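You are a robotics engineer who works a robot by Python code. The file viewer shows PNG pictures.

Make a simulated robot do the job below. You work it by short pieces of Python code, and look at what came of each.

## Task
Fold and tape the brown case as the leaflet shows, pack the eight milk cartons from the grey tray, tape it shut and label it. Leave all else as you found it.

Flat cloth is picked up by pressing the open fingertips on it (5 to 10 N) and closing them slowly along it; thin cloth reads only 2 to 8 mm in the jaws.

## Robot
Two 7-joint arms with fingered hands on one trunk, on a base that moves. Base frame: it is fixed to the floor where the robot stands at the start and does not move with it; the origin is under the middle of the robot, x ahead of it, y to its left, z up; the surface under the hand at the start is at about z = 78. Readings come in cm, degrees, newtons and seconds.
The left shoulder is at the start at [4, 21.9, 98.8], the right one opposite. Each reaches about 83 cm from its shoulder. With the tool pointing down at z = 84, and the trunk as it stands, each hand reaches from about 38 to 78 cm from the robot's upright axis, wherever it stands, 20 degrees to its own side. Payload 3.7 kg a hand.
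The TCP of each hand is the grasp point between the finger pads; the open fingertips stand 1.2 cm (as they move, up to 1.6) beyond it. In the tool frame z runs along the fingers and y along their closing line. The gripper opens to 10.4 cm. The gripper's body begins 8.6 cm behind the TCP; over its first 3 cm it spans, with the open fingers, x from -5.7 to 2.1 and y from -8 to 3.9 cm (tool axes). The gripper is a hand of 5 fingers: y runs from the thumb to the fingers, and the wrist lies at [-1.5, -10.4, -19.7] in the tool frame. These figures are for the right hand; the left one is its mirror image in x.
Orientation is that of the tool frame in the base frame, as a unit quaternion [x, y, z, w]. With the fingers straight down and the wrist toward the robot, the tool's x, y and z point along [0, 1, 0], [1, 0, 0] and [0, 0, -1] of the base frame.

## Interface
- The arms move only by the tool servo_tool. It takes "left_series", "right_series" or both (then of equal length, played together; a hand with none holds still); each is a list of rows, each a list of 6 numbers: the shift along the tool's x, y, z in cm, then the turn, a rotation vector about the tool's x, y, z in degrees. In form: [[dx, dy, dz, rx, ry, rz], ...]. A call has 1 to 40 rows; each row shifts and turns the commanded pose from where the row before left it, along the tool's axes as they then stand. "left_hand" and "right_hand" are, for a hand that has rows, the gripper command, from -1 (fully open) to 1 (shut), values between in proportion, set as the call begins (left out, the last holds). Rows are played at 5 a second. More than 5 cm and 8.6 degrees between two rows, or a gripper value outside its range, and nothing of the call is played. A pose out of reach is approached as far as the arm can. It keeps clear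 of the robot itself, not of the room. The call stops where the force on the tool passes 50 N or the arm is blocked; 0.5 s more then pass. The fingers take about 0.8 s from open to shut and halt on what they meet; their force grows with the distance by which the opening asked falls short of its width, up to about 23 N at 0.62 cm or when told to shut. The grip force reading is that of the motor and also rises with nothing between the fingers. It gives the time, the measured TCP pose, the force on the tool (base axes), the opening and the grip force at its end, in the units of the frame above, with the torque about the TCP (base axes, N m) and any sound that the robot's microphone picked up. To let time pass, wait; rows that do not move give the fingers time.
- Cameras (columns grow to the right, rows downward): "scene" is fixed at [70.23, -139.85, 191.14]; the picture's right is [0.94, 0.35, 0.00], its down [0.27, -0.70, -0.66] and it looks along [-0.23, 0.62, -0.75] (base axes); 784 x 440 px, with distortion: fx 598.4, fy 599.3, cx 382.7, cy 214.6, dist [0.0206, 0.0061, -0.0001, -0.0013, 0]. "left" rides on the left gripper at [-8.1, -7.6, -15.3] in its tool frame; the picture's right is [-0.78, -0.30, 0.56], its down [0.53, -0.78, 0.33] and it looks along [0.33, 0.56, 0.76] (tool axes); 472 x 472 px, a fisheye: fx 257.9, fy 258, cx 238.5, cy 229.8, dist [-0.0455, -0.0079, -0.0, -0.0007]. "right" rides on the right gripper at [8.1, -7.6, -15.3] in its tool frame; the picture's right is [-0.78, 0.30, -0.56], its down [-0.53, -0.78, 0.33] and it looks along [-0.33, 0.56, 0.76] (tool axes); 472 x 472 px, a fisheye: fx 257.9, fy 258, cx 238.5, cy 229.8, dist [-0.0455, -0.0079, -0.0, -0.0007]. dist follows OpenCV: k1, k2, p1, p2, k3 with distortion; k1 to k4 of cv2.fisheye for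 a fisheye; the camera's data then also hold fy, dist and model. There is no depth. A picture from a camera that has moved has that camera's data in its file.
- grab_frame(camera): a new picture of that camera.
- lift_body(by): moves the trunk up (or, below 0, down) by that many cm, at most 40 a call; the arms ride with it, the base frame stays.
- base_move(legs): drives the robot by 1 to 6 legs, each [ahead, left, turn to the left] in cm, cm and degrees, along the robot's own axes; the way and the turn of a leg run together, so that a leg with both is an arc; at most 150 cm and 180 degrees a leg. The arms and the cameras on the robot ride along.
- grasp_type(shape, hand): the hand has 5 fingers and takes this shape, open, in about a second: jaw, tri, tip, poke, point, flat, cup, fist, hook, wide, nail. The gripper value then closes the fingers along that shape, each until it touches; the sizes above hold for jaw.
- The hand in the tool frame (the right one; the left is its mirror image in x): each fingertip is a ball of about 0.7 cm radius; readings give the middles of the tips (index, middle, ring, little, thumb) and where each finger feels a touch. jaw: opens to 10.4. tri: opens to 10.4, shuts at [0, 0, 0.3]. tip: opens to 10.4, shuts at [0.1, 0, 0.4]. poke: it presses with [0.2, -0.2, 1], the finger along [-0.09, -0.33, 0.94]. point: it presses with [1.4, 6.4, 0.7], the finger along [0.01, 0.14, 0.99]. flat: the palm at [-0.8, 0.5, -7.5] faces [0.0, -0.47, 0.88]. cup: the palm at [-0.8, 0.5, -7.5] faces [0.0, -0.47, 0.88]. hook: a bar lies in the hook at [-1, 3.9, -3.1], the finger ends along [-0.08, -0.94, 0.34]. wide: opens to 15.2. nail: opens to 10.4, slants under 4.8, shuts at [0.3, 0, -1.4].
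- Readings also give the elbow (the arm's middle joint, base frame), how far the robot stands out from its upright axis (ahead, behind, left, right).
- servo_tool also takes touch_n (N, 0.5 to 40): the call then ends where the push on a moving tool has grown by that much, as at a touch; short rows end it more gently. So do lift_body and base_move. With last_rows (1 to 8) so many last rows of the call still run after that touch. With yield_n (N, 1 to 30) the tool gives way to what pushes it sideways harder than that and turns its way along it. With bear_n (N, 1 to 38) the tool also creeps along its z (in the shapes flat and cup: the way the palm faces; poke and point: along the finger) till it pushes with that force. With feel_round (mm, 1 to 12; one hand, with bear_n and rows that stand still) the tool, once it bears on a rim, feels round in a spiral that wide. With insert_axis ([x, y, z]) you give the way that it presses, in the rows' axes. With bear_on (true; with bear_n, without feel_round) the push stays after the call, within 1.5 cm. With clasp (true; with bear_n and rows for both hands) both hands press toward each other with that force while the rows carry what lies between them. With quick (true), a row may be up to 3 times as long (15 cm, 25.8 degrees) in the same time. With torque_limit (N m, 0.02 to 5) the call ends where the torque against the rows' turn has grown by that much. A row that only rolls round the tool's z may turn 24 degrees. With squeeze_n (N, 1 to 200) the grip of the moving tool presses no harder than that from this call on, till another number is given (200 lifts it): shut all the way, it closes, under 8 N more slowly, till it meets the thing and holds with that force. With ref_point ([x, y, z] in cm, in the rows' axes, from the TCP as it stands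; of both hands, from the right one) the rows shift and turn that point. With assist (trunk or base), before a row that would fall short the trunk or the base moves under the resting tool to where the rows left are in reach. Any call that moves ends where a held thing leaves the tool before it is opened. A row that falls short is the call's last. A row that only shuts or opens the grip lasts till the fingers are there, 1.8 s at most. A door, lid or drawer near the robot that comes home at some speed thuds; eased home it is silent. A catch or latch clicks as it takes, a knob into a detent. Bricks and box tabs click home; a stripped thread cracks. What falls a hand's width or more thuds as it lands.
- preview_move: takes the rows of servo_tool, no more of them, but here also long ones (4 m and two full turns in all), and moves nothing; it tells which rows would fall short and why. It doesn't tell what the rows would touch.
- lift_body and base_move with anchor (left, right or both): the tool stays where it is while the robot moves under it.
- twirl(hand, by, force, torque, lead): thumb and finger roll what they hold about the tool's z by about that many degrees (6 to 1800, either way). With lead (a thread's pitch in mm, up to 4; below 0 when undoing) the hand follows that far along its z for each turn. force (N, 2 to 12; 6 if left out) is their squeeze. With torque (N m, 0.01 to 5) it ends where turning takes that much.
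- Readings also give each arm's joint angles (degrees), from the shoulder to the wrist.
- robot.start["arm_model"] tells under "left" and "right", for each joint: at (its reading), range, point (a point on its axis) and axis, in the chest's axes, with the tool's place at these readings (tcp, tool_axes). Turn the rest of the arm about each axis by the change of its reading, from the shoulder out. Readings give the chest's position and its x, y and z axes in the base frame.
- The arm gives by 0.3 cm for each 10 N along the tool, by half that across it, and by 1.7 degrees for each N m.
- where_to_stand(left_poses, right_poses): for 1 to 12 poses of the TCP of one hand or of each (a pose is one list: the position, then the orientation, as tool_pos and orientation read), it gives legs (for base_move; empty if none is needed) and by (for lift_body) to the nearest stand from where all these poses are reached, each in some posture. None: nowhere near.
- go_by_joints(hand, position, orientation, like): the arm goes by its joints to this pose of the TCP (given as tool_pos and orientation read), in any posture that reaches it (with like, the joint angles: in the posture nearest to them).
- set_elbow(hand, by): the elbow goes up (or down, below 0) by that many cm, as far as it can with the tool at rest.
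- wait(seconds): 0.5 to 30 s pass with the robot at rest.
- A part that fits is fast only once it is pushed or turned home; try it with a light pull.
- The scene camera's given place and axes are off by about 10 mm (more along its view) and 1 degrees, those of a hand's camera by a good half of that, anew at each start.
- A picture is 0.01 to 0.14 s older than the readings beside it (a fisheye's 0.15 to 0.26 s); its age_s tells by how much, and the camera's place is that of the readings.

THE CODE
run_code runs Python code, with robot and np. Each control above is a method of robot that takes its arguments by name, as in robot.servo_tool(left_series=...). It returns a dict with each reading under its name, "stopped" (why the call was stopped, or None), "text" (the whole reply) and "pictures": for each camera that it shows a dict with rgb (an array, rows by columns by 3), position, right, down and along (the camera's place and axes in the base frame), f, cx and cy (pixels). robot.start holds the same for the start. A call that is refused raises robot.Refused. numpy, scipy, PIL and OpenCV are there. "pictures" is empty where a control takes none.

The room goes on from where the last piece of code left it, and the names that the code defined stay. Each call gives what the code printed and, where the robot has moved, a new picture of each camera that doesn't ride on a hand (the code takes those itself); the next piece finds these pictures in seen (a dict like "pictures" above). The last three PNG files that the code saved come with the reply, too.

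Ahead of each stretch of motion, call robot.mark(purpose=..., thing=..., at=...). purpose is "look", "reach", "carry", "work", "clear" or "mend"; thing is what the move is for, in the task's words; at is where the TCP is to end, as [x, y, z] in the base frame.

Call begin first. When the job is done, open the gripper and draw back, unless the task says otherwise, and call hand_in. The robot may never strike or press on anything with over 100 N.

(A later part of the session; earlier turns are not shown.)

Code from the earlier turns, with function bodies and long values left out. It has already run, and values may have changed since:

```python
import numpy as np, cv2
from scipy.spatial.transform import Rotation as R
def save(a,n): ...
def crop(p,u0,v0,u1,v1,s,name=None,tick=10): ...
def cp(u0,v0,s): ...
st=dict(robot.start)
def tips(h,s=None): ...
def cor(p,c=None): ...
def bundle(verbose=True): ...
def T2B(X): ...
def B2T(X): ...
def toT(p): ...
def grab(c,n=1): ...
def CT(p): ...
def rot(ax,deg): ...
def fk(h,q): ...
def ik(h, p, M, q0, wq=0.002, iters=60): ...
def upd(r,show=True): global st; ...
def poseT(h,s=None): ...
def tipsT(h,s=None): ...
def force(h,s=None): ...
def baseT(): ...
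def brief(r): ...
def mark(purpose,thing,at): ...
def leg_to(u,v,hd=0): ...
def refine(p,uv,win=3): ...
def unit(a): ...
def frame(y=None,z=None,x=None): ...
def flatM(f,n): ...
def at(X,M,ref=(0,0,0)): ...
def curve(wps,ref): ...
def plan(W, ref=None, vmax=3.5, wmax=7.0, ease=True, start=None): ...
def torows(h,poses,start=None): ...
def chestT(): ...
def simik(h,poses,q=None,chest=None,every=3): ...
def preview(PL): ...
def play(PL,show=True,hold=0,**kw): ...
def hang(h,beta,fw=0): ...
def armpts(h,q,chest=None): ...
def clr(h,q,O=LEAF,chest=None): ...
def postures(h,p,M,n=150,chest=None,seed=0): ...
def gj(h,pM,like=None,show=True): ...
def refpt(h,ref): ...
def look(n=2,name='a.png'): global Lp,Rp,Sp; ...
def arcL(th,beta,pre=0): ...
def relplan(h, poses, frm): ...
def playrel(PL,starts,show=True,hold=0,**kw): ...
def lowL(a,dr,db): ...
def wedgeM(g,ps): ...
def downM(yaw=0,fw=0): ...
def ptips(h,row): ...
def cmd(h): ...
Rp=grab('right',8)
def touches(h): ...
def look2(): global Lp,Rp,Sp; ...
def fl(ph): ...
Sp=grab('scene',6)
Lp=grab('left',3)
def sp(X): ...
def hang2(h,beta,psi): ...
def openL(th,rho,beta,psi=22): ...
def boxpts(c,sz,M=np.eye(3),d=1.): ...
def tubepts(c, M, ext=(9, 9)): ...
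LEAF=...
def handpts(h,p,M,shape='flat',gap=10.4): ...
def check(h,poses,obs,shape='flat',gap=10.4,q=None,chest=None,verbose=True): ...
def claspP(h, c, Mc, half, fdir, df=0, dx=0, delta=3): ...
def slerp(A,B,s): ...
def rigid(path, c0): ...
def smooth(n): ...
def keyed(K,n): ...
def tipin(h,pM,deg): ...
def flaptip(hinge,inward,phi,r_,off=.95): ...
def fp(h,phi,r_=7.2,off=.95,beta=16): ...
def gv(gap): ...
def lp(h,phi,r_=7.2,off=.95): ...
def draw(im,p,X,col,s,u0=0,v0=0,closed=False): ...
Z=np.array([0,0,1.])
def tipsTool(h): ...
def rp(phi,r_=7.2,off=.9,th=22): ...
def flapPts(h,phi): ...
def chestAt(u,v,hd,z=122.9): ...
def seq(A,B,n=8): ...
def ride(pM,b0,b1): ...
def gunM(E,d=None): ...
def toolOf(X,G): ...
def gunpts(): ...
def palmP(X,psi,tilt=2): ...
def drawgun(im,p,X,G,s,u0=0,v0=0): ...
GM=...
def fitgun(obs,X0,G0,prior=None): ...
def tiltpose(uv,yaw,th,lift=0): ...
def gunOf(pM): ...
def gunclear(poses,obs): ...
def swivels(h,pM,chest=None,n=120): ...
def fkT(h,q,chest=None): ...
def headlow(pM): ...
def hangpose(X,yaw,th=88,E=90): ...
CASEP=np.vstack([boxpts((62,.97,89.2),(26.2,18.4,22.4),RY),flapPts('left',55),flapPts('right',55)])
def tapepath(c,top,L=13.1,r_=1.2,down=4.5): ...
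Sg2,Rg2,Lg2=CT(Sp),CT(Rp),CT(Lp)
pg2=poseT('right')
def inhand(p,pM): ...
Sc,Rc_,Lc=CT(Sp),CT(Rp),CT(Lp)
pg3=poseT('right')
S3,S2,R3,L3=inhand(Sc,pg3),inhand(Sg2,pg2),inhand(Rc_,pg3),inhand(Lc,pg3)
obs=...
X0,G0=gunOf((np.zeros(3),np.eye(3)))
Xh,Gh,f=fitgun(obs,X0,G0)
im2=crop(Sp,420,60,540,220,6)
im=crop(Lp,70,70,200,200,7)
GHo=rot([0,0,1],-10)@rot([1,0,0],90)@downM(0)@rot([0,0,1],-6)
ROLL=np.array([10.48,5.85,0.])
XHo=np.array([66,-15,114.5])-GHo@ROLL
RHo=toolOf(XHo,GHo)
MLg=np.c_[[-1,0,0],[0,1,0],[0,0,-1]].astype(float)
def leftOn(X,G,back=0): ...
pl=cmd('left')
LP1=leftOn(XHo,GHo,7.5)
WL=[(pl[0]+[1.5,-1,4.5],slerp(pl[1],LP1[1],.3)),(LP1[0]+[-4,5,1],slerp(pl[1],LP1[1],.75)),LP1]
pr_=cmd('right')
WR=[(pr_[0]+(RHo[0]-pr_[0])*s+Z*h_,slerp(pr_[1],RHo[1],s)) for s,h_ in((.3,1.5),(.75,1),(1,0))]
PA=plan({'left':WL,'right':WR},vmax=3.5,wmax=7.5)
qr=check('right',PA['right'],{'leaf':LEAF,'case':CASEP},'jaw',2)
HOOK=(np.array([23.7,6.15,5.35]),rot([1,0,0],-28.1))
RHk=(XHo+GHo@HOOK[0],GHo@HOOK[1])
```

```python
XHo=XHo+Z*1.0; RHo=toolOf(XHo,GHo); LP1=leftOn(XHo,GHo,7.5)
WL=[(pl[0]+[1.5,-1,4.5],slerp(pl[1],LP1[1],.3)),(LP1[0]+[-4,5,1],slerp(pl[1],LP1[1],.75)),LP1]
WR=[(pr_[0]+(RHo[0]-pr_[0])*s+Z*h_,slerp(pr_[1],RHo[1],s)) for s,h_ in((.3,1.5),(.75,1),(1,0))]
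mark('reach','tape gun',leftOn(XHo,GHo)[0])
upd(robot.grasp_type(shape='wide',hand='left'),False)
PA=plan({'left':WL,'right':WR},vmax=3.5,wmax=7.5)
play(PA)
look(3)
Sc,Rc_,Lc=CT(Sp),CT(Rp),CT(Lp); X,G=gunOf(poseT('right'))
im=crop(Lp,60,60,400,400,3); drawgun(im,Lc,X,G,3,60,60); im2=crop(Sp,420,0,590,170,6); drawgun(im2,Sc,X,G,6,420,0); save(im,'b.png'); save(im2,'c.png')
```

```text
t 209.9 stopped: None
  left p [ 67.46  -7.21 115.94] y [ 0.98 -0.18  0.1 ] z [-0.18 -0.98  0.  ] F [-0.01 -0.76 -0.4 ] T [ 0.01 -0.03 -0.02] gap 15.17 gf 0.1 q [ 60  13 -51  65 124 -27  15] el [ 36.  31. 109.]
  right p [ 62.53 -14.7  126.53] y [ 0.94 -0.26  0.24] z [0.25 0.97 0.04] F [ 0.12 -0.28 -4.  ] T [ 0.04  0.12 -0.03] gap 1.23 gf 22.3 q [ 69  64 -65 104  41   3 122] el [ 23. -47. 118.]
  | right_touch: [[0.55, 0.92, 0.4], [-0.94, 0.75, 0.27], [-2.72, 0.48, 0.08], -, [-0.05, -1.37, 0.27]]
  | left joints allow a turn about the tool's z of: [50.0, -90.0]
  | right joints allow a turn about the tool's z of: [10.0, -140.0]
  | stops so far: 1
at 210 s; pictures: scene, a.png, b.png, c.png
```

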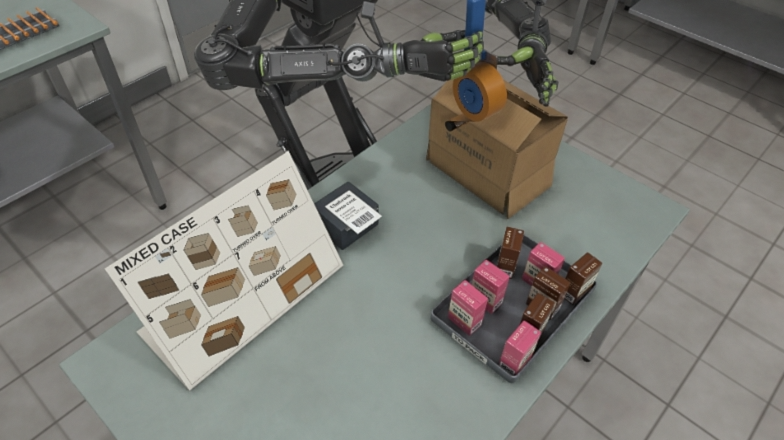

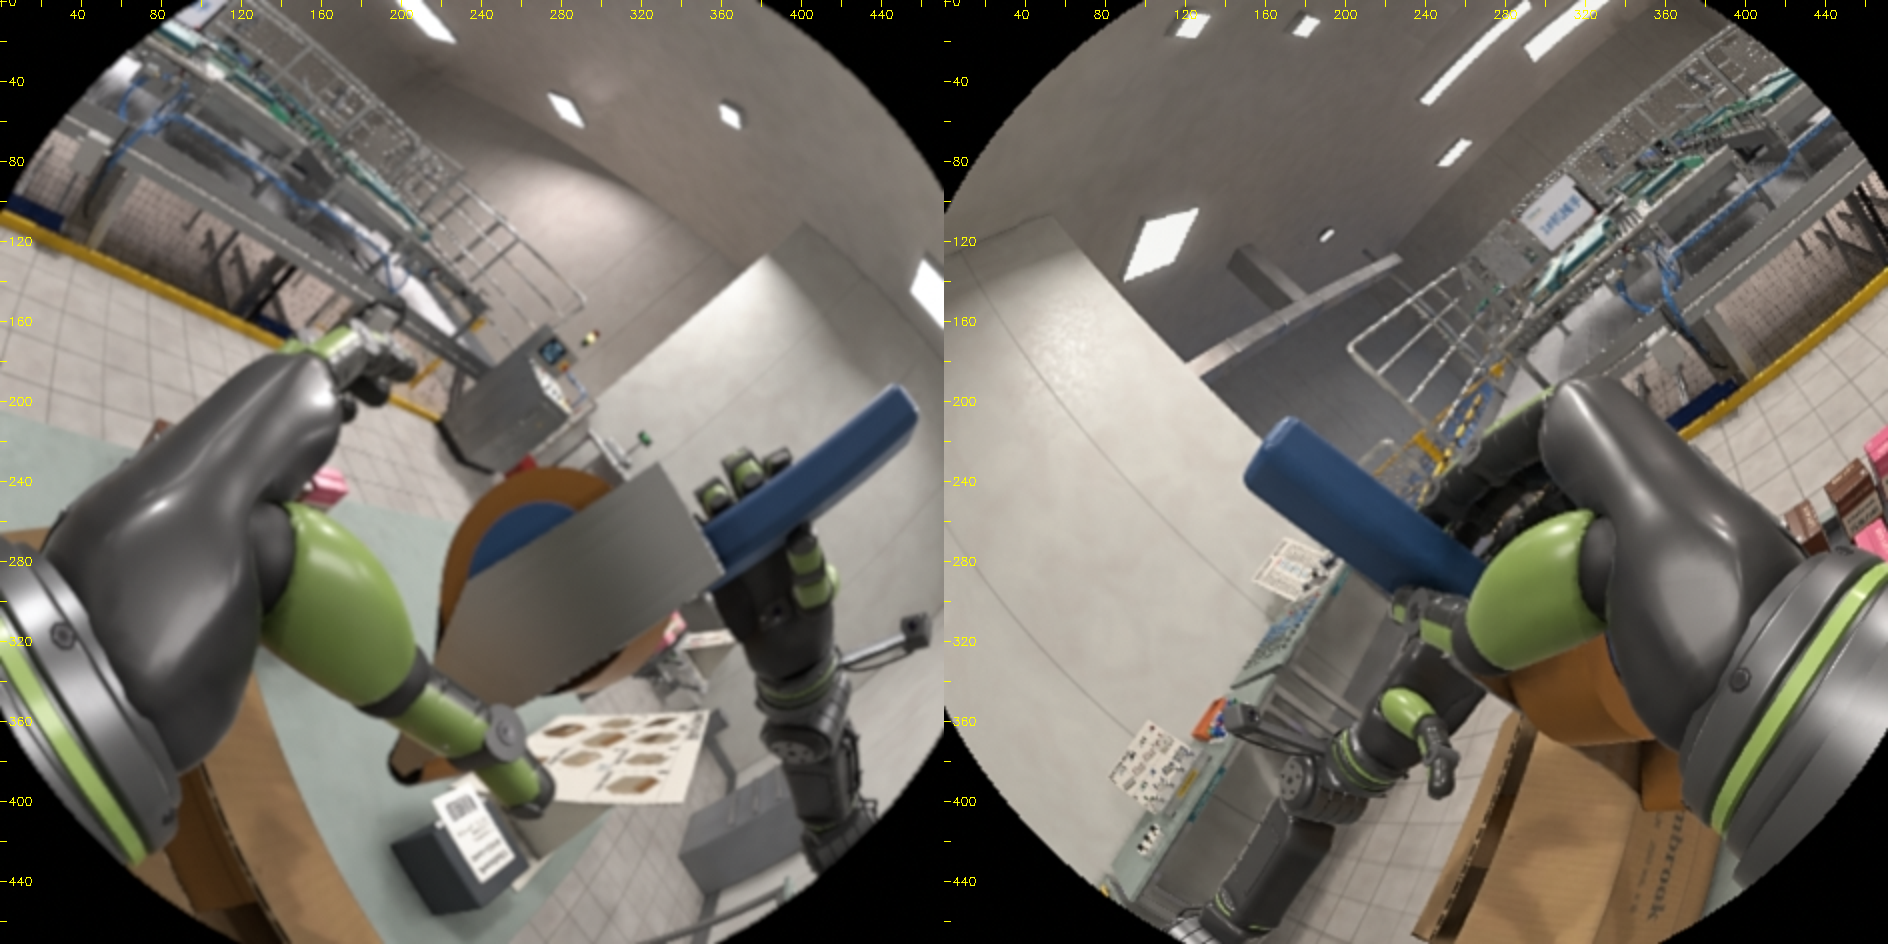

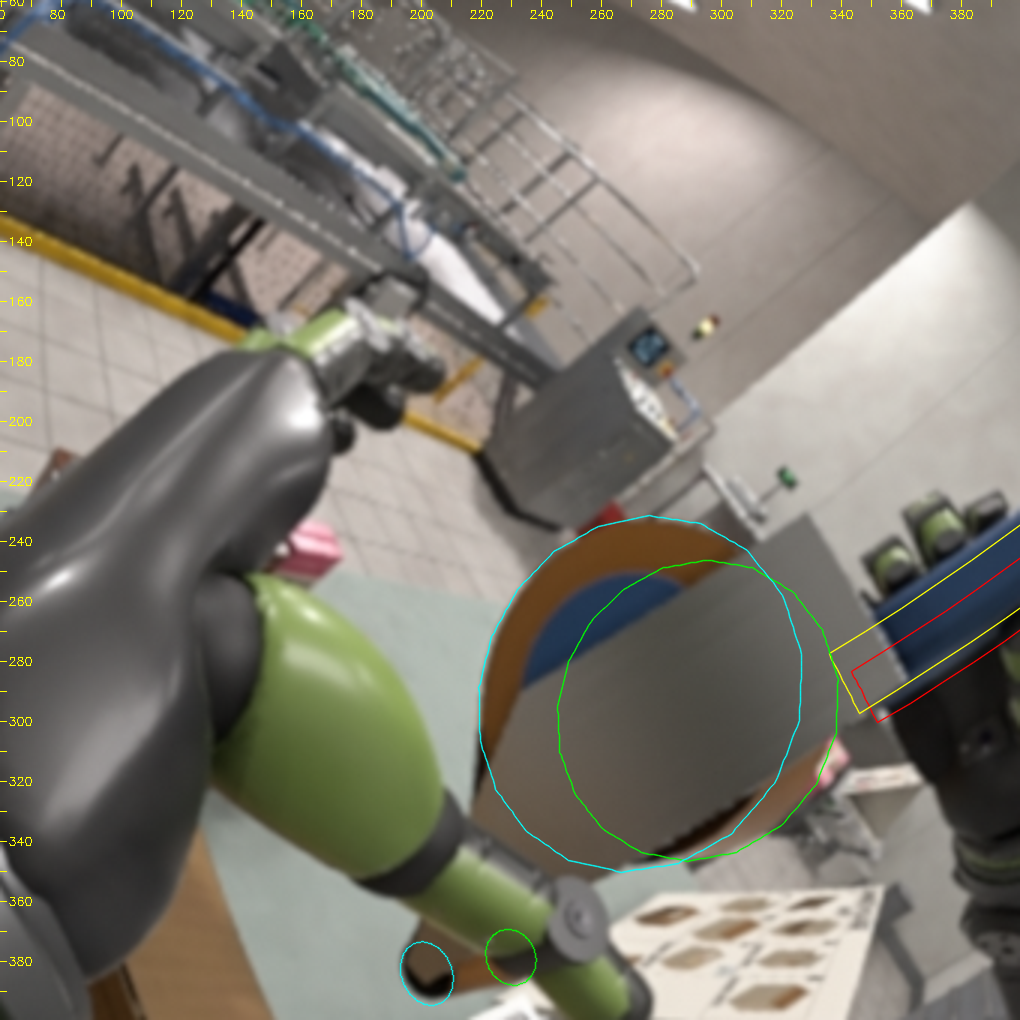

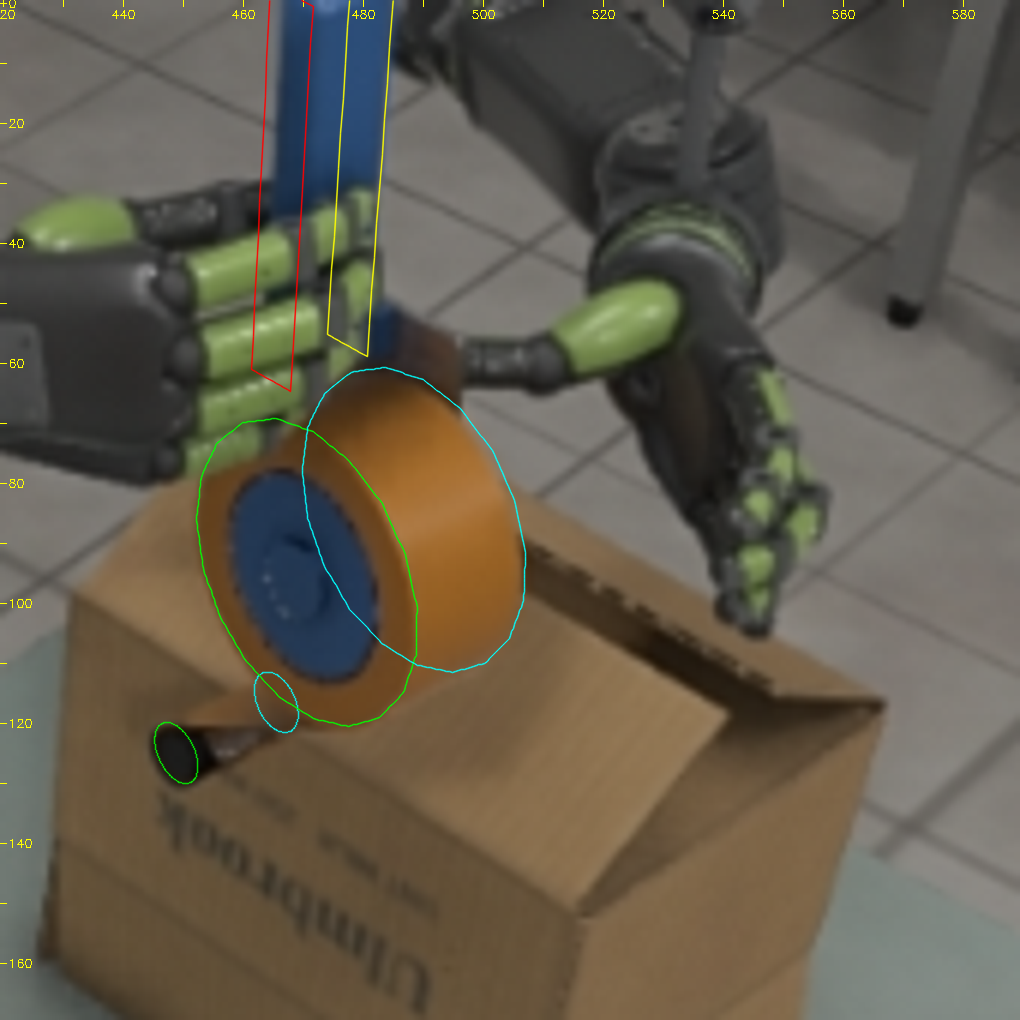

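```python
X,G=gunOf(poseT('right')); LG=leftOn(X,G)
PA=plan({'left':[LG]},vmax=2.2)
mark('reach','tape gun',LG[0])
play(PA,left_hand=1-2*13.2/15.2,touch_n=4)
if not st['stopped']:
    upd(robot.servo_tool(left_series=[[0.]*6]*5,left_hand=1.0))
    print(tipsTool('left'))
look(2)
```

```text
t 213.4 stopped: None
  left p [ 66.04 -14.73 115.79] y [ 0.98 -0.18  0.1 ] z [-0.18 -0.98  0.  ] F [-0.39  0.16  0.9 ] T [-0.01  0.01  0.  ] gap 13.17 gf 0.1 q [ 62   5 -55  62 119 -20  18] el [ 37.  26. 109.]
  right p [ 62.54 -14.73 126.52] y [ 0.94 -0.26  0.24] z [0.25 0.97 0.04] F [-0.26  0.11 -4.2 ] T [ 0.01  0.12 -0.02] gap 1.3 gf 22.8 q [ 69  64 -65 104  41   3 122] el [ 23. -47. 118.]
  | right_touch: [[0.49, 0.86, 0.45], [-1.01, 0.76, 0.37], [-2.76, 0.32, -0.01], -, [-0.11, -1.42, 0.31]]
  | left joints allow a turn about the tool's z of: [40.0, -80.0]
  | stops so far: 1
t 215.9 stopped: None
  left p [ 66.02 -14.68 115.8 ] y [ 0.98 -0.18  0.11] z [-0.18 -0.98 -0.  ] F [-0.08  1.48  0.6 ] T [-0.13 -0.18 -0.07] gap 10.85 gf 22.8 q [ 62   5 -55  62 119 -20  18] el [ 37.  26. 109.]
  right p [ 62.55 -14.75 126.55] y [ 0.94 -0.25  0.24] z [0.25 0.97 0.04] F [ 0.41 -1.24 -1.4 ] T [-0.01  0.13  0.02] gap 1.28 gf 23.0 q [ 69  64 -65 103  41   3 122] el [ 23. -47. 118.]
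  | left_mean force: [0.21, 0.51, 0.02]
  | left_touch: [[-0.65, 5.05, -1.63], [1.15, 5.07, 0.5], [2.49, 4.75, 0.03], -, [0.05, -5.32, -2.16]]
  | right_mean force: [-0.1, -0.4, -3.7]
  | right_touch: [[0.54, 1.01, 0.4], [-1.03, 0.69, 0.31], [-2.79, 0.31, 0.05], -, [-0.04, -1.42, 0.33]]
  | left joints allow a turn about the tool's z of: [40.0, -80.0]
  | stops so far: 1
[[-0.6   5.97  0.19]
 [ 1.15  5.48  0.38]
 [ 2.79  5.19  0.11]
 [ 4.2   4.85 -1.49]
 [-0.12 -6.04  0.02]]
at 216 s; pictures: scene, a.png
```

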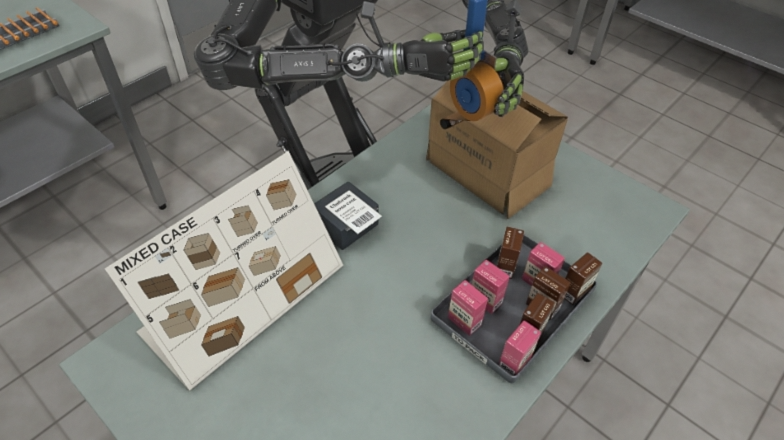

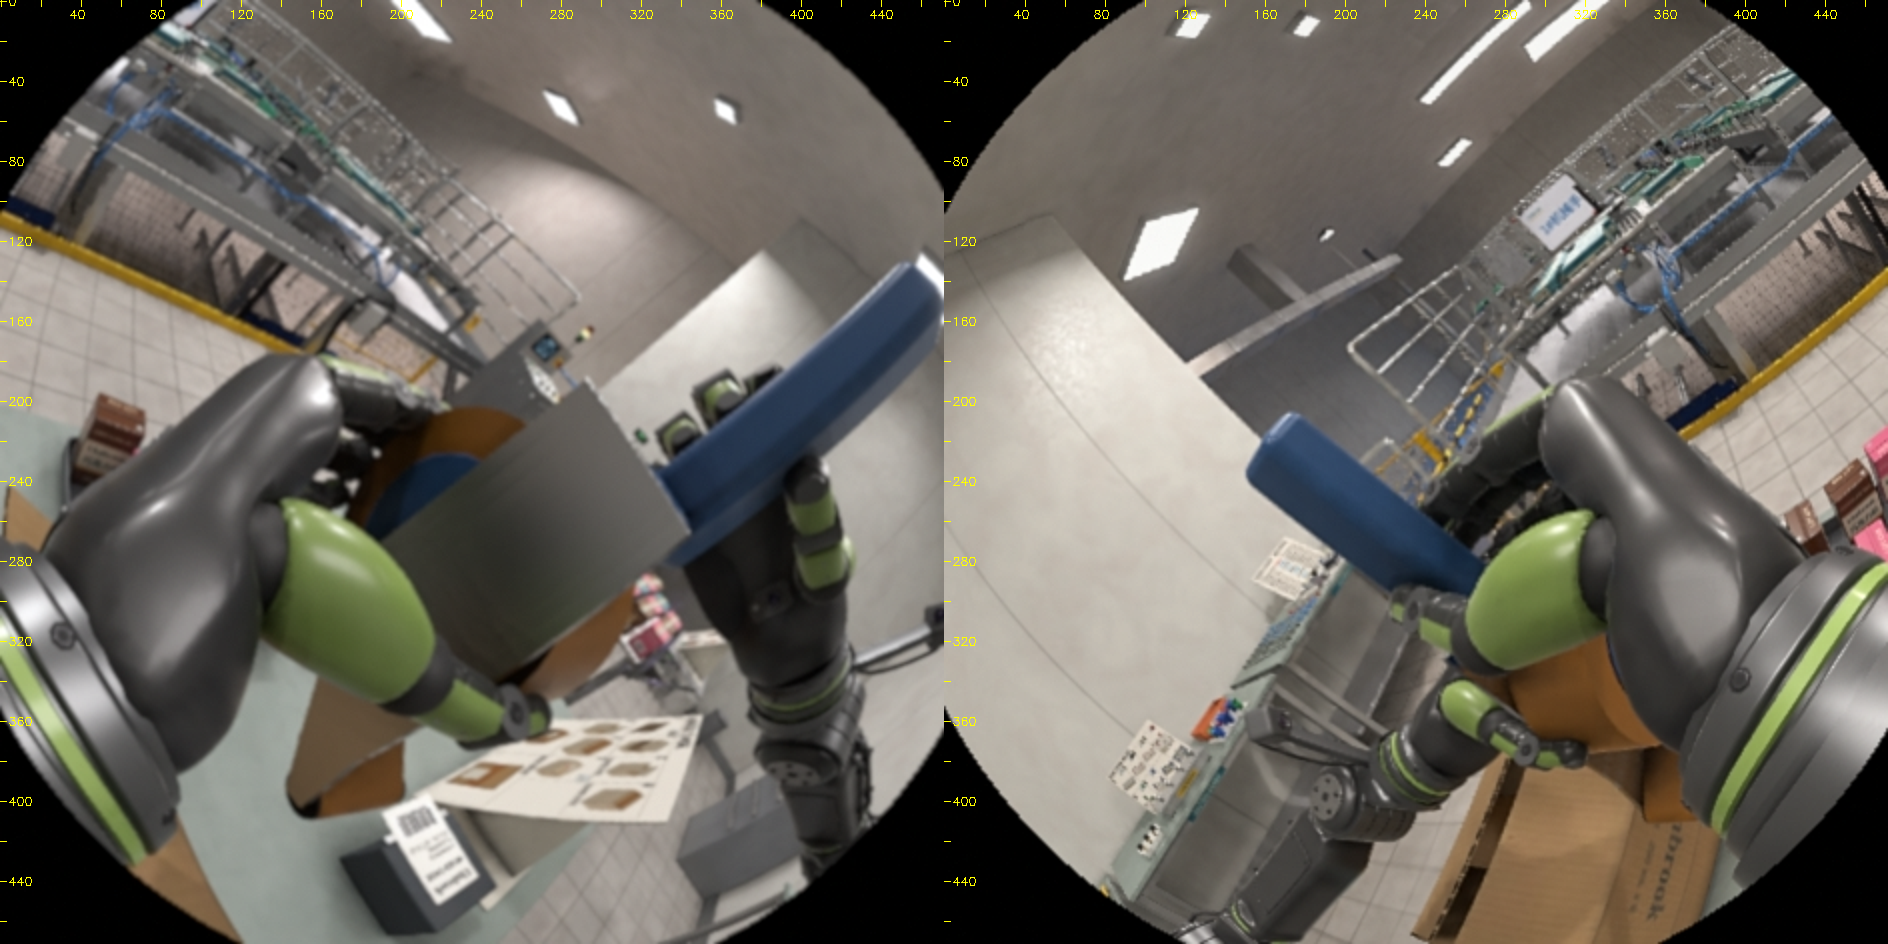

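```python
La=Lp
mark('clear','tape gun',poseT('right')[0])
upd(robot.servo_tool(right_series=[[0.]*6]*5,right_hand=gv(5.)))
look(2)
save(np.hstack([crop(La,130,110,472,420,2),crop(Lp,130,110,472,420,2)]),'b.png')
```

```text
t 217.8 stopped: None
  left p [ 66.04 -14.67 115.77] y [ 0.98 -0.18  0.1 ] z [-0.18 -0.98 -0.  ] F [-0.5 -0.1 -0.8] T [-0.01 -0.05 -0.01] gap 9.83 gf 23.0 q [ 62   5 -56  62 119 -20  19] el [ 37.  26. 109.]
  right p [ 62.63 -14.73 126.8 ] y [ 0.94 -0.26  0.24] z [0.25 0.97 0.05] F [ 0.11  0.26 -0.9 ] T [-0.02  0.02 -0.02] gap 5.04 gf 0.0 q [ 69  64 -65 103  41   3 122] el [ 23. -47. 118.]
  | left_mean force: [0.01, 0.4, -0.22]
  | left_touch: [[-0.63, 5.45, -1.49], [1.22, 5.46, 0.36], [2.64, 5.19, 0.08], [4.0, 4.4, -1.45], [0.02, -4.86, -2.15]]
  | right_mean force: [0.1, -0.56, -0.51]
  | right joints allow a turn about the tool's z of: [10.0, -140.0]
  | stops so far: 1
at 218 s; pictures: scene, a.png, b.png
```

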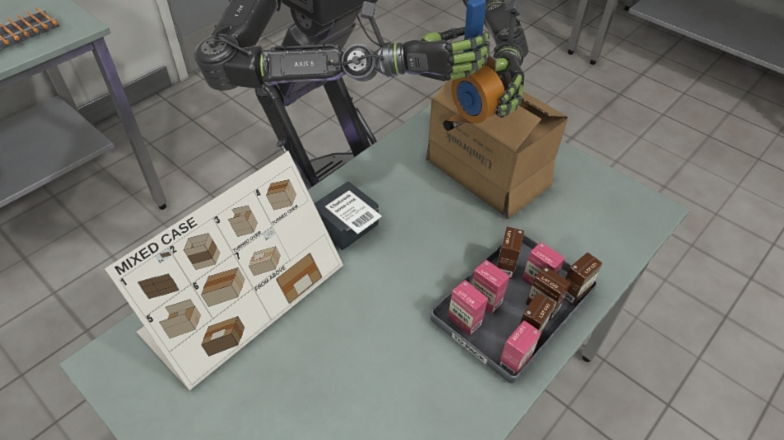

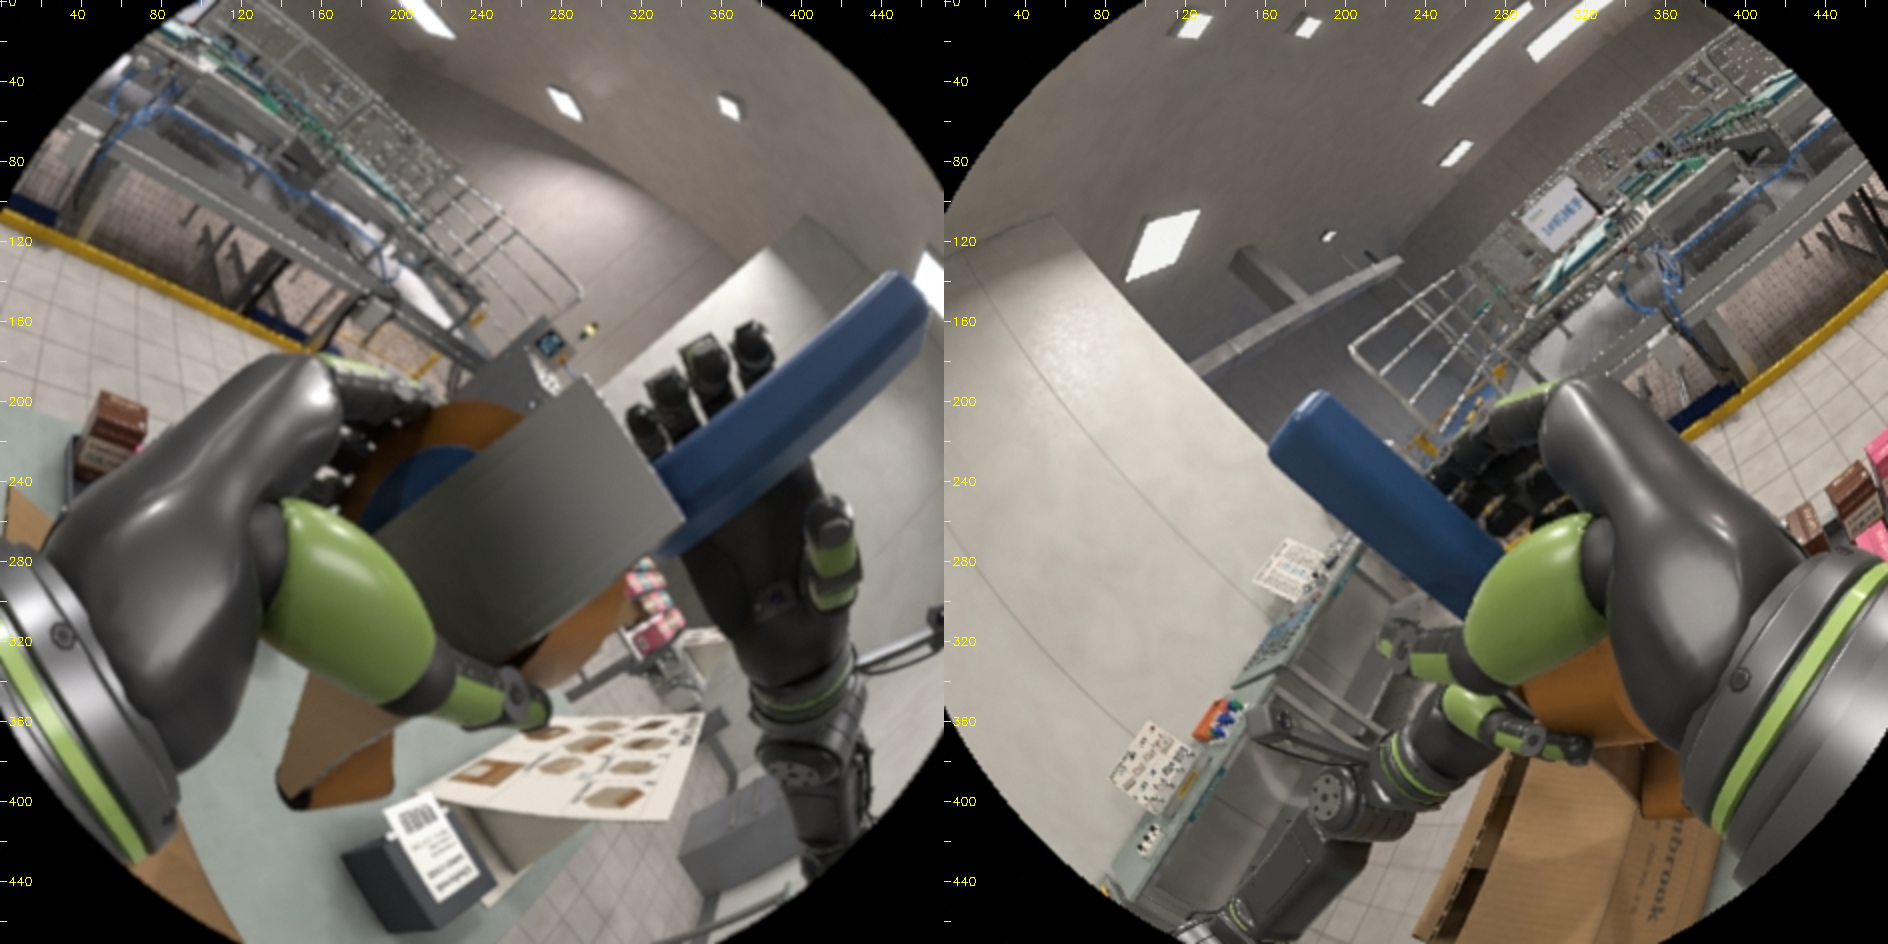

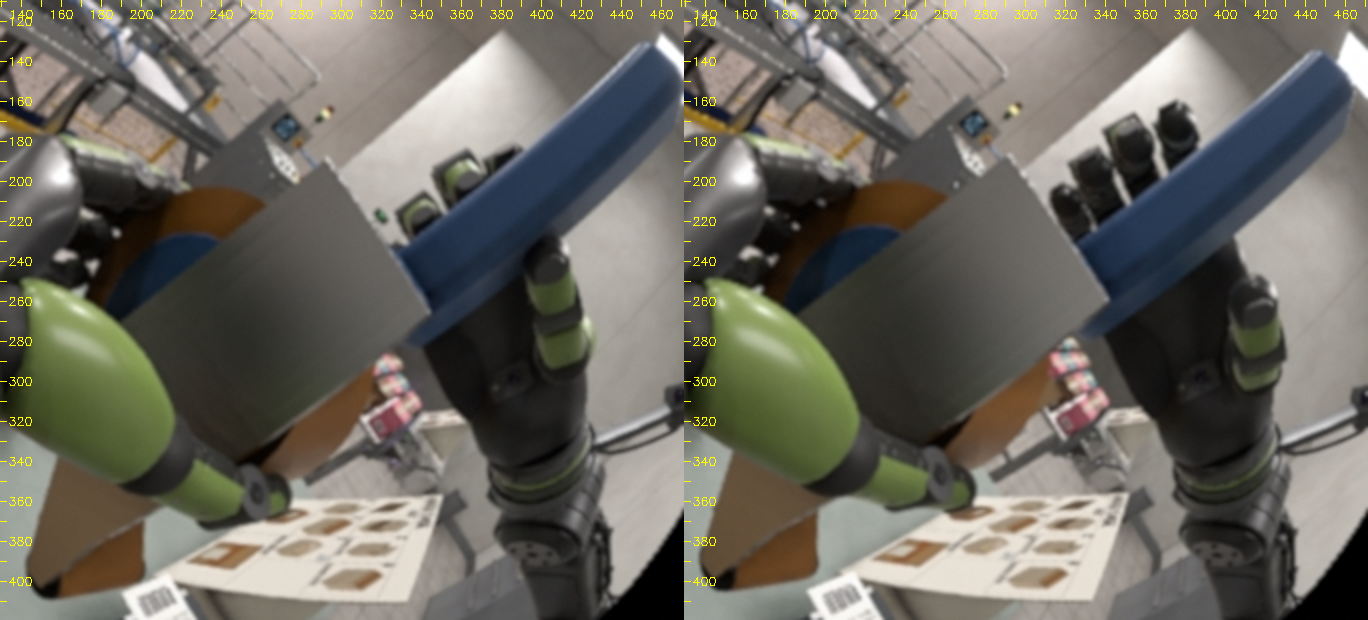

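```python
La=Lp
upd(robot.wait(seconds=.6))
look(2)
save(np.hstack([crop(La,130,110,472,420,2),crop(Lp,130,110,472,420,2)]),'b.png'); crop(Sp,420,0,590,170,6,'c.png')
print(st['text'])
```

```text
t 218.4 stopped: None
  left p [ 66.05 -14.67 115.77] y [ 0.98 -0.18  0.1 ] z [-0.18 -0.98 -0.  ] F [-0.29 -0.34  0.4 ] T [ 0.03 -0.03 -0.01] gap 9.82 gf 23.2 q [ 62   5 -56  62 119 -20  19] el [ 37.  26. 109.]
  right p [ 62.62 -14.74 126.8 ] y [ 0.94 -0.26  0.24] z [0.25 0.97 0.05] F [ 1.48 -0.68  0.4 ] T [0.02 0.03 0.01] gap 5.04 gf 0.1 q [ 69  64 -65 103  41   3 122] el [ 23. -47. 118.]
  | left_mean force: [0.3, -0.42, -0.11]
  | left_touch: [[-0.62, 5.45, -1.47], [1.18, 5.5, 0.52], [2.65, 5.22, -0.01], -, [-0.01, -4.82, -2.12]]
  | right_mean force: [-0.03, -0.33, 0.33]
  | stops so far: 1
time: 218.4
left_tool_pos: [55.27, -39.02, 115.77]
left_orientation: [0.639, 0.306, -0.602, 0.367]
left_wrist_force: [-0.4, -0.2, 0.4]
left_mean force: [0.3, -0.42, -0.11]
left_torque: [0.02, -0.04, -0.01]
left_finger_gap: 9.82
left_grip_force: 23.2
left_shape: wide
left_fingertips: [[-0.72, 6.27, 0.14], [1.2, 5.95, 0.45], [2.84, 5.63, -0.06], [4.23, 4.98, -1.55], [0.09, -5.71, 0.16]]
left_touch: [[-0.62, 5.45, -1.47], [1.18, 5.5, 0.52], [2.65, 5.22, -0.01], -, [-0.01, -4.82, -2.12]]
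left_joint angles: [62.3, 5.0, -55.6, 62.2, 118.8, -20.3, 18.9]
left_elbow: [44.27, 9.71, 109.34]
right_tool_pos: [52.08, -37.76, 126.8]
right_orientation: [0.577, 0.38, 0.683, -0.239]
right_wrist_force: [1.1, -1.2, 0.4]
right_mean force: [-0.03, -0.33, 0.33]
right_torque: [0.03, 0.02, 0.01]
right_finger_gap: 5.04
right_grip_force: 0.1
right_shape: jaw
right_fingertips: [[0.61, 3.24, 0.37], [-1.12, 3.24, 0.45], [-2.82, 3.18, 0.03], [-4.3, 3.41, -1.18], [0.04, -3.39, 0.26]]
right_joint angles: [69.0, 64.1, -64.7, 103.4, 40.8, 3.4, 122.2]
right_elbow: [3.4, -52.23, 118.3]
trunk travel left (down, up): [-46.5, 0.6]
robot x, y, heading: [5.7, 1.02, -23.0]
stands out: [69.8, 29.2, 30.7, 57.2]
chest position: [5.68, 0.51, 122.79]
chest axes: [[0.922, -0.3872, -0.0037], [0.3872, 0.922, 0.0019], [0.0027, -0.0032, 1.0]]
stops so far: 1
at 218 s; pictures: scene, a.png, b.png, c.png
```

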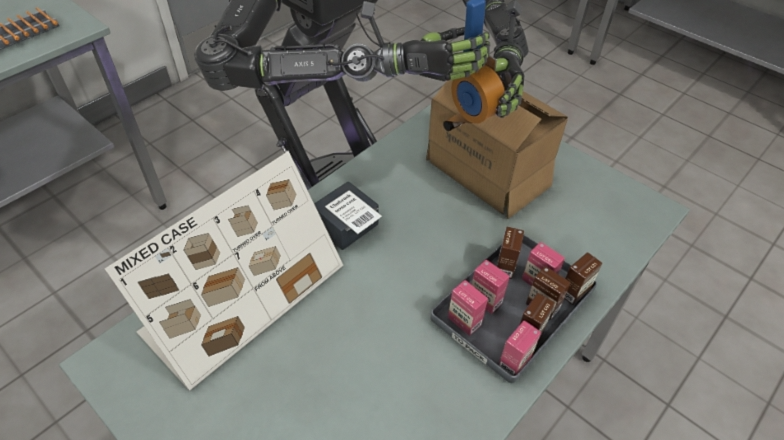

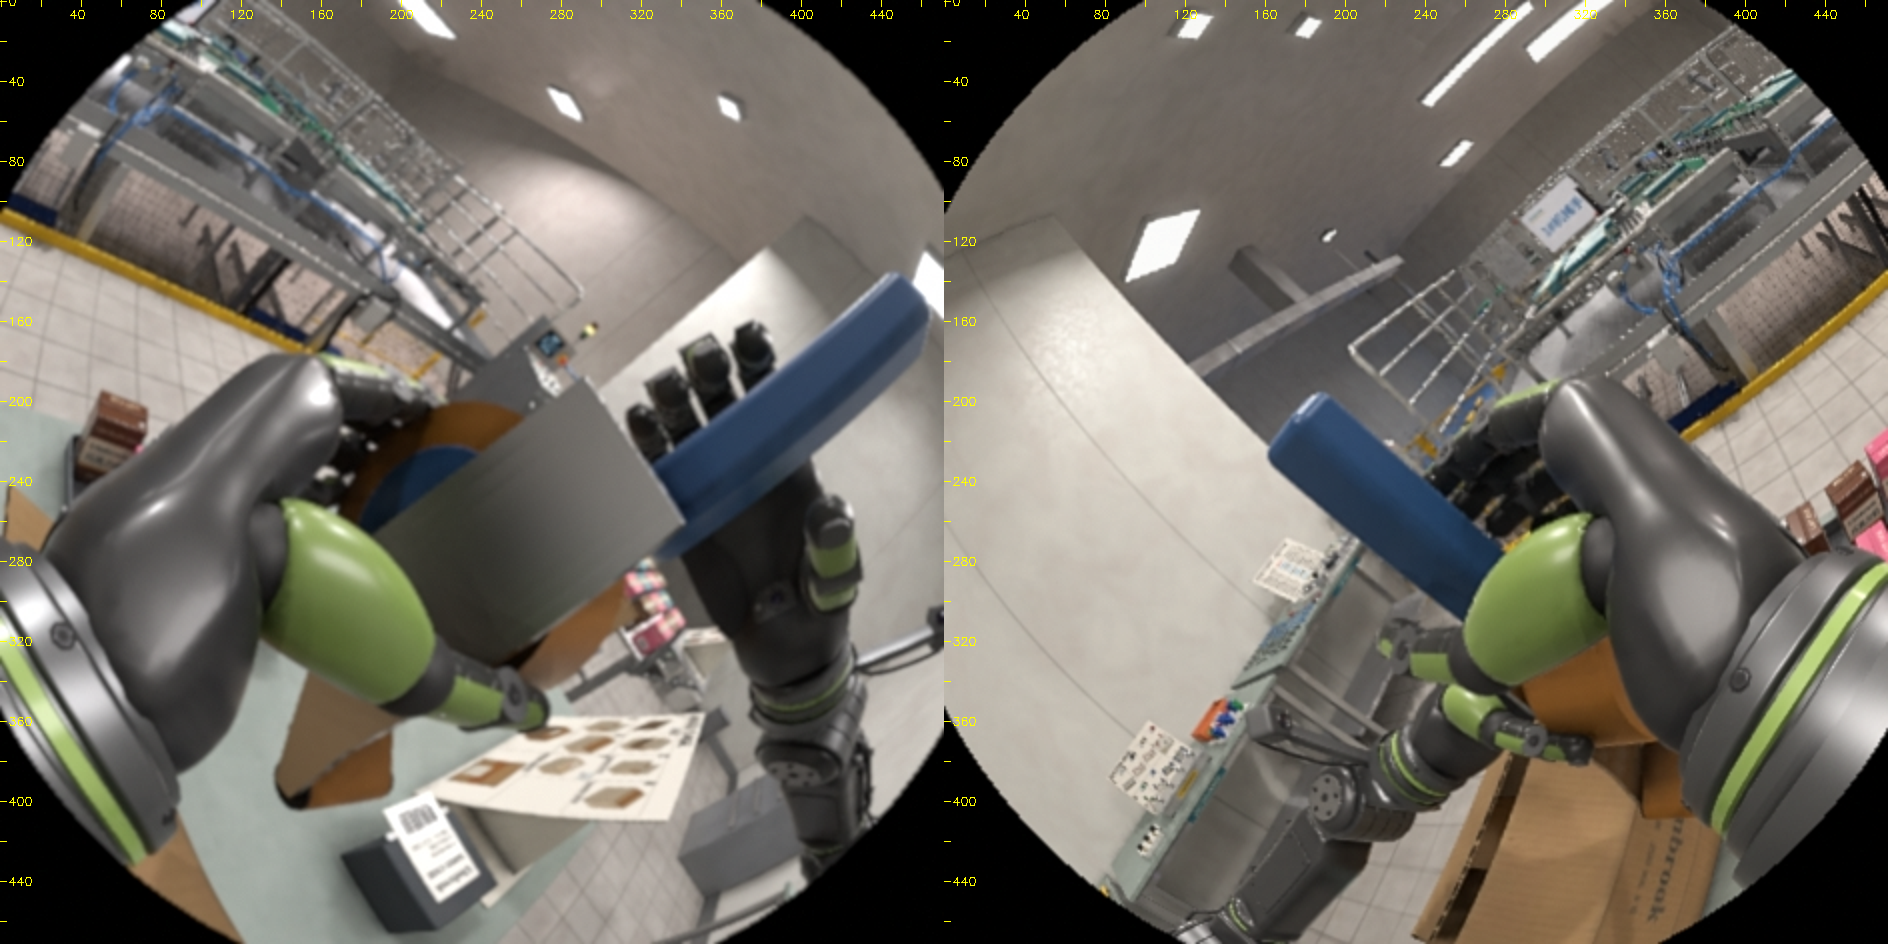

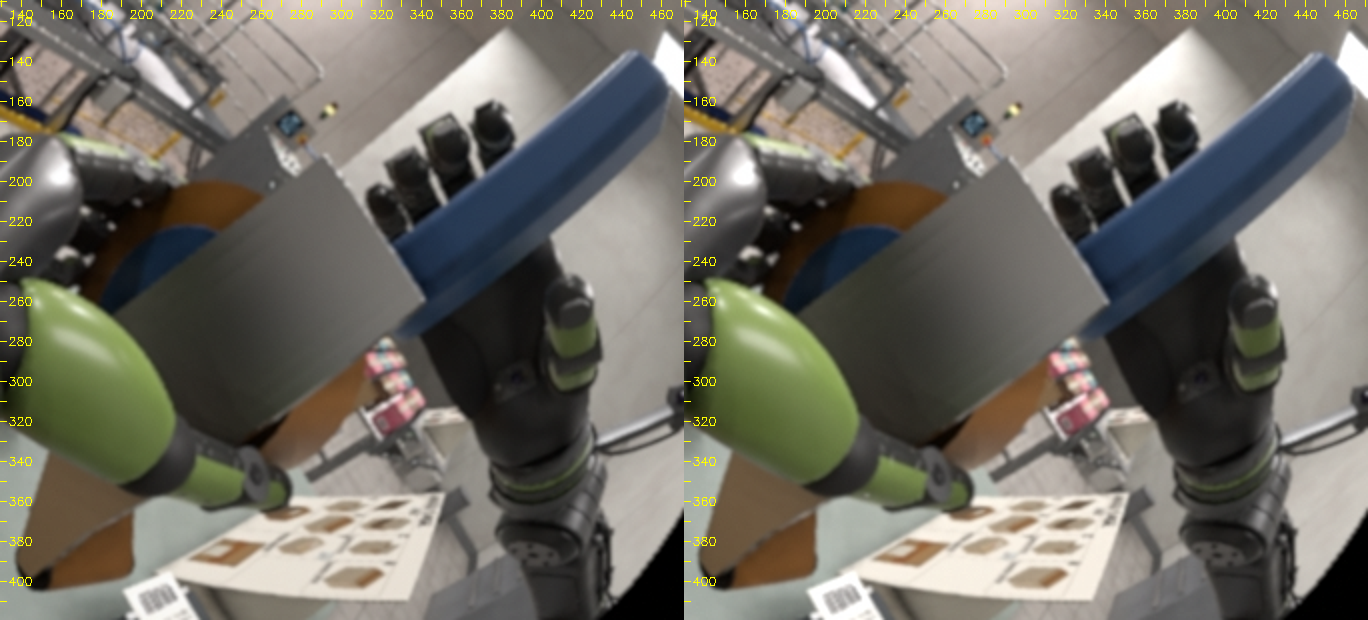

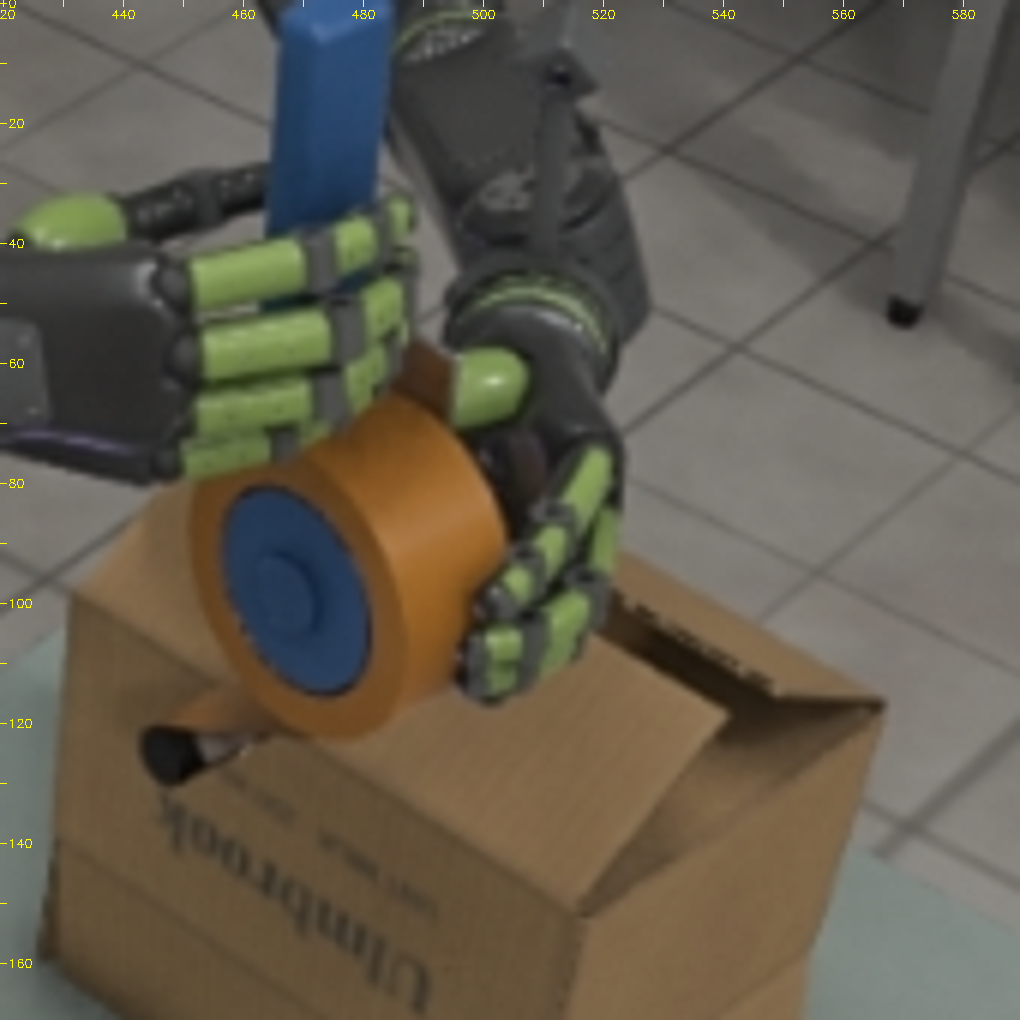

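```python
Sc,Rc_,Lc=CT(Sp),CT(Rp),CT(Lp); c6=cp(420,0,6)
GM['pc1o']=(17.8,7.2,3.1); GM['pc2o']=(17.75,2.1,3.1)
obs=[(Sc,'roller',c6(168,755)),(Sc,'disc',c6(297,590)),(Sc,'tailc',c6(338,10)),(Rc_,'tailc',(175.5,210)),(Lc,'pc1o',(289,186.5)),(Lc,'pc2o',(342,260)),(Lc,'rollerB',(148.5,393))]
Xg,Gg,f=fitgun(obs,X,G); print(Xg,Gg,f)
im=crop(Lp,130,110,472,420,3); drawgun(im,Lc,Xg,Gg,3,130,110); im2=crop(Sp,420,0,560,155,6); drawgun(im2,Sc,Xg,Gg,6,420,0); save(np.hstack([im,im2]),'b.png')
HOOK=(np.array([23.9,6.15,5.35]),rot([1,0,0],-28.1))
def hookAt(X,G,db=0,dc=0,roll=0): return X+G@(HOOK[0]+[0,db,dc]),G@HOOK[1]
pre=hookAt(Xg,Gg,0,-8.3); p0,M0=cmd('right'); print('now in gun',Gg.T@(p0-Xg),'pre',Gg.T@(pre[0]-Xg))
pre=(Xg+Gg@np.array([23.9,4.3,-4.0]),slerp(M0,pre[1],.6))
PA=plan({'right':[pre]},vmax=1.6,wmax=5); print(len(PA['right']))
mark('reach','handle of the tape gun',hookAt(Xg,Gg)[0])
play(PA,right_hand=gv(8),touch_n=3,show=False); print(st['stopped'])
if not st['stopped']:
    upd(robot.grasp_type(shape='hook',hand='right')); print(tipsTool('right'))
look(2)
```

```text
[ 61.   -14.8  104.57] [[-0.05  1.    0.07]
 [-0.01 -0.07  1.  ]
 [ 1.    0.05  0.02]] [-1.2  1.   1.8 -0.3  1.4 -0.5  0.8  0.5  2.7 -0.2 -1.6 -0.2 -0.3  0.9]
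now in gun [21.89  2.63  0.55] pre [23.9   6.15 -2.95]
5
None
t 222.6 stopped: None
  left p [ 66.04 -14.67 115.77] y [ 0.98 -0.18  0.1 ] z [-0.18 -0.98 -0.  ] F [-0.87 -0.26  0.3 ] T [ 0.04 -0.01  0.  ] gap 9.68 gf 22.8 q [ 62   5 -56  62 119 -20  19] el [ 37.  26. 109.]
  right p [ 63.81 -19.37 128.68] y [ 0.9  -0.43  0.12] z [0.42 0.9  0.05] F [0.91 0.16 0.3 ] T [ 0.01 -0.01  0.01] gap 4.02 gf 0.2 q [ 64  67 -53 107  42 -11 126] el [ 22. -48. 118.]
  | left_touch: [[-0.61, 5.6, -1.34], [1.07, 5.63, 0.41], [2.56, 5.25, 0.01], -, [0.07, -4.79, -2.13]]
  | stops so far: 1
[[ 0.81  3.37 -1.63]
 [-1.06  3.93 -0.87]
 [-2.9   3.59 -1.29]
 [-4.71  2.37 -2.89]
 [ 5.    4.78 -4.19]]
at 223 s; pictures: scene, b.png, a.png
```

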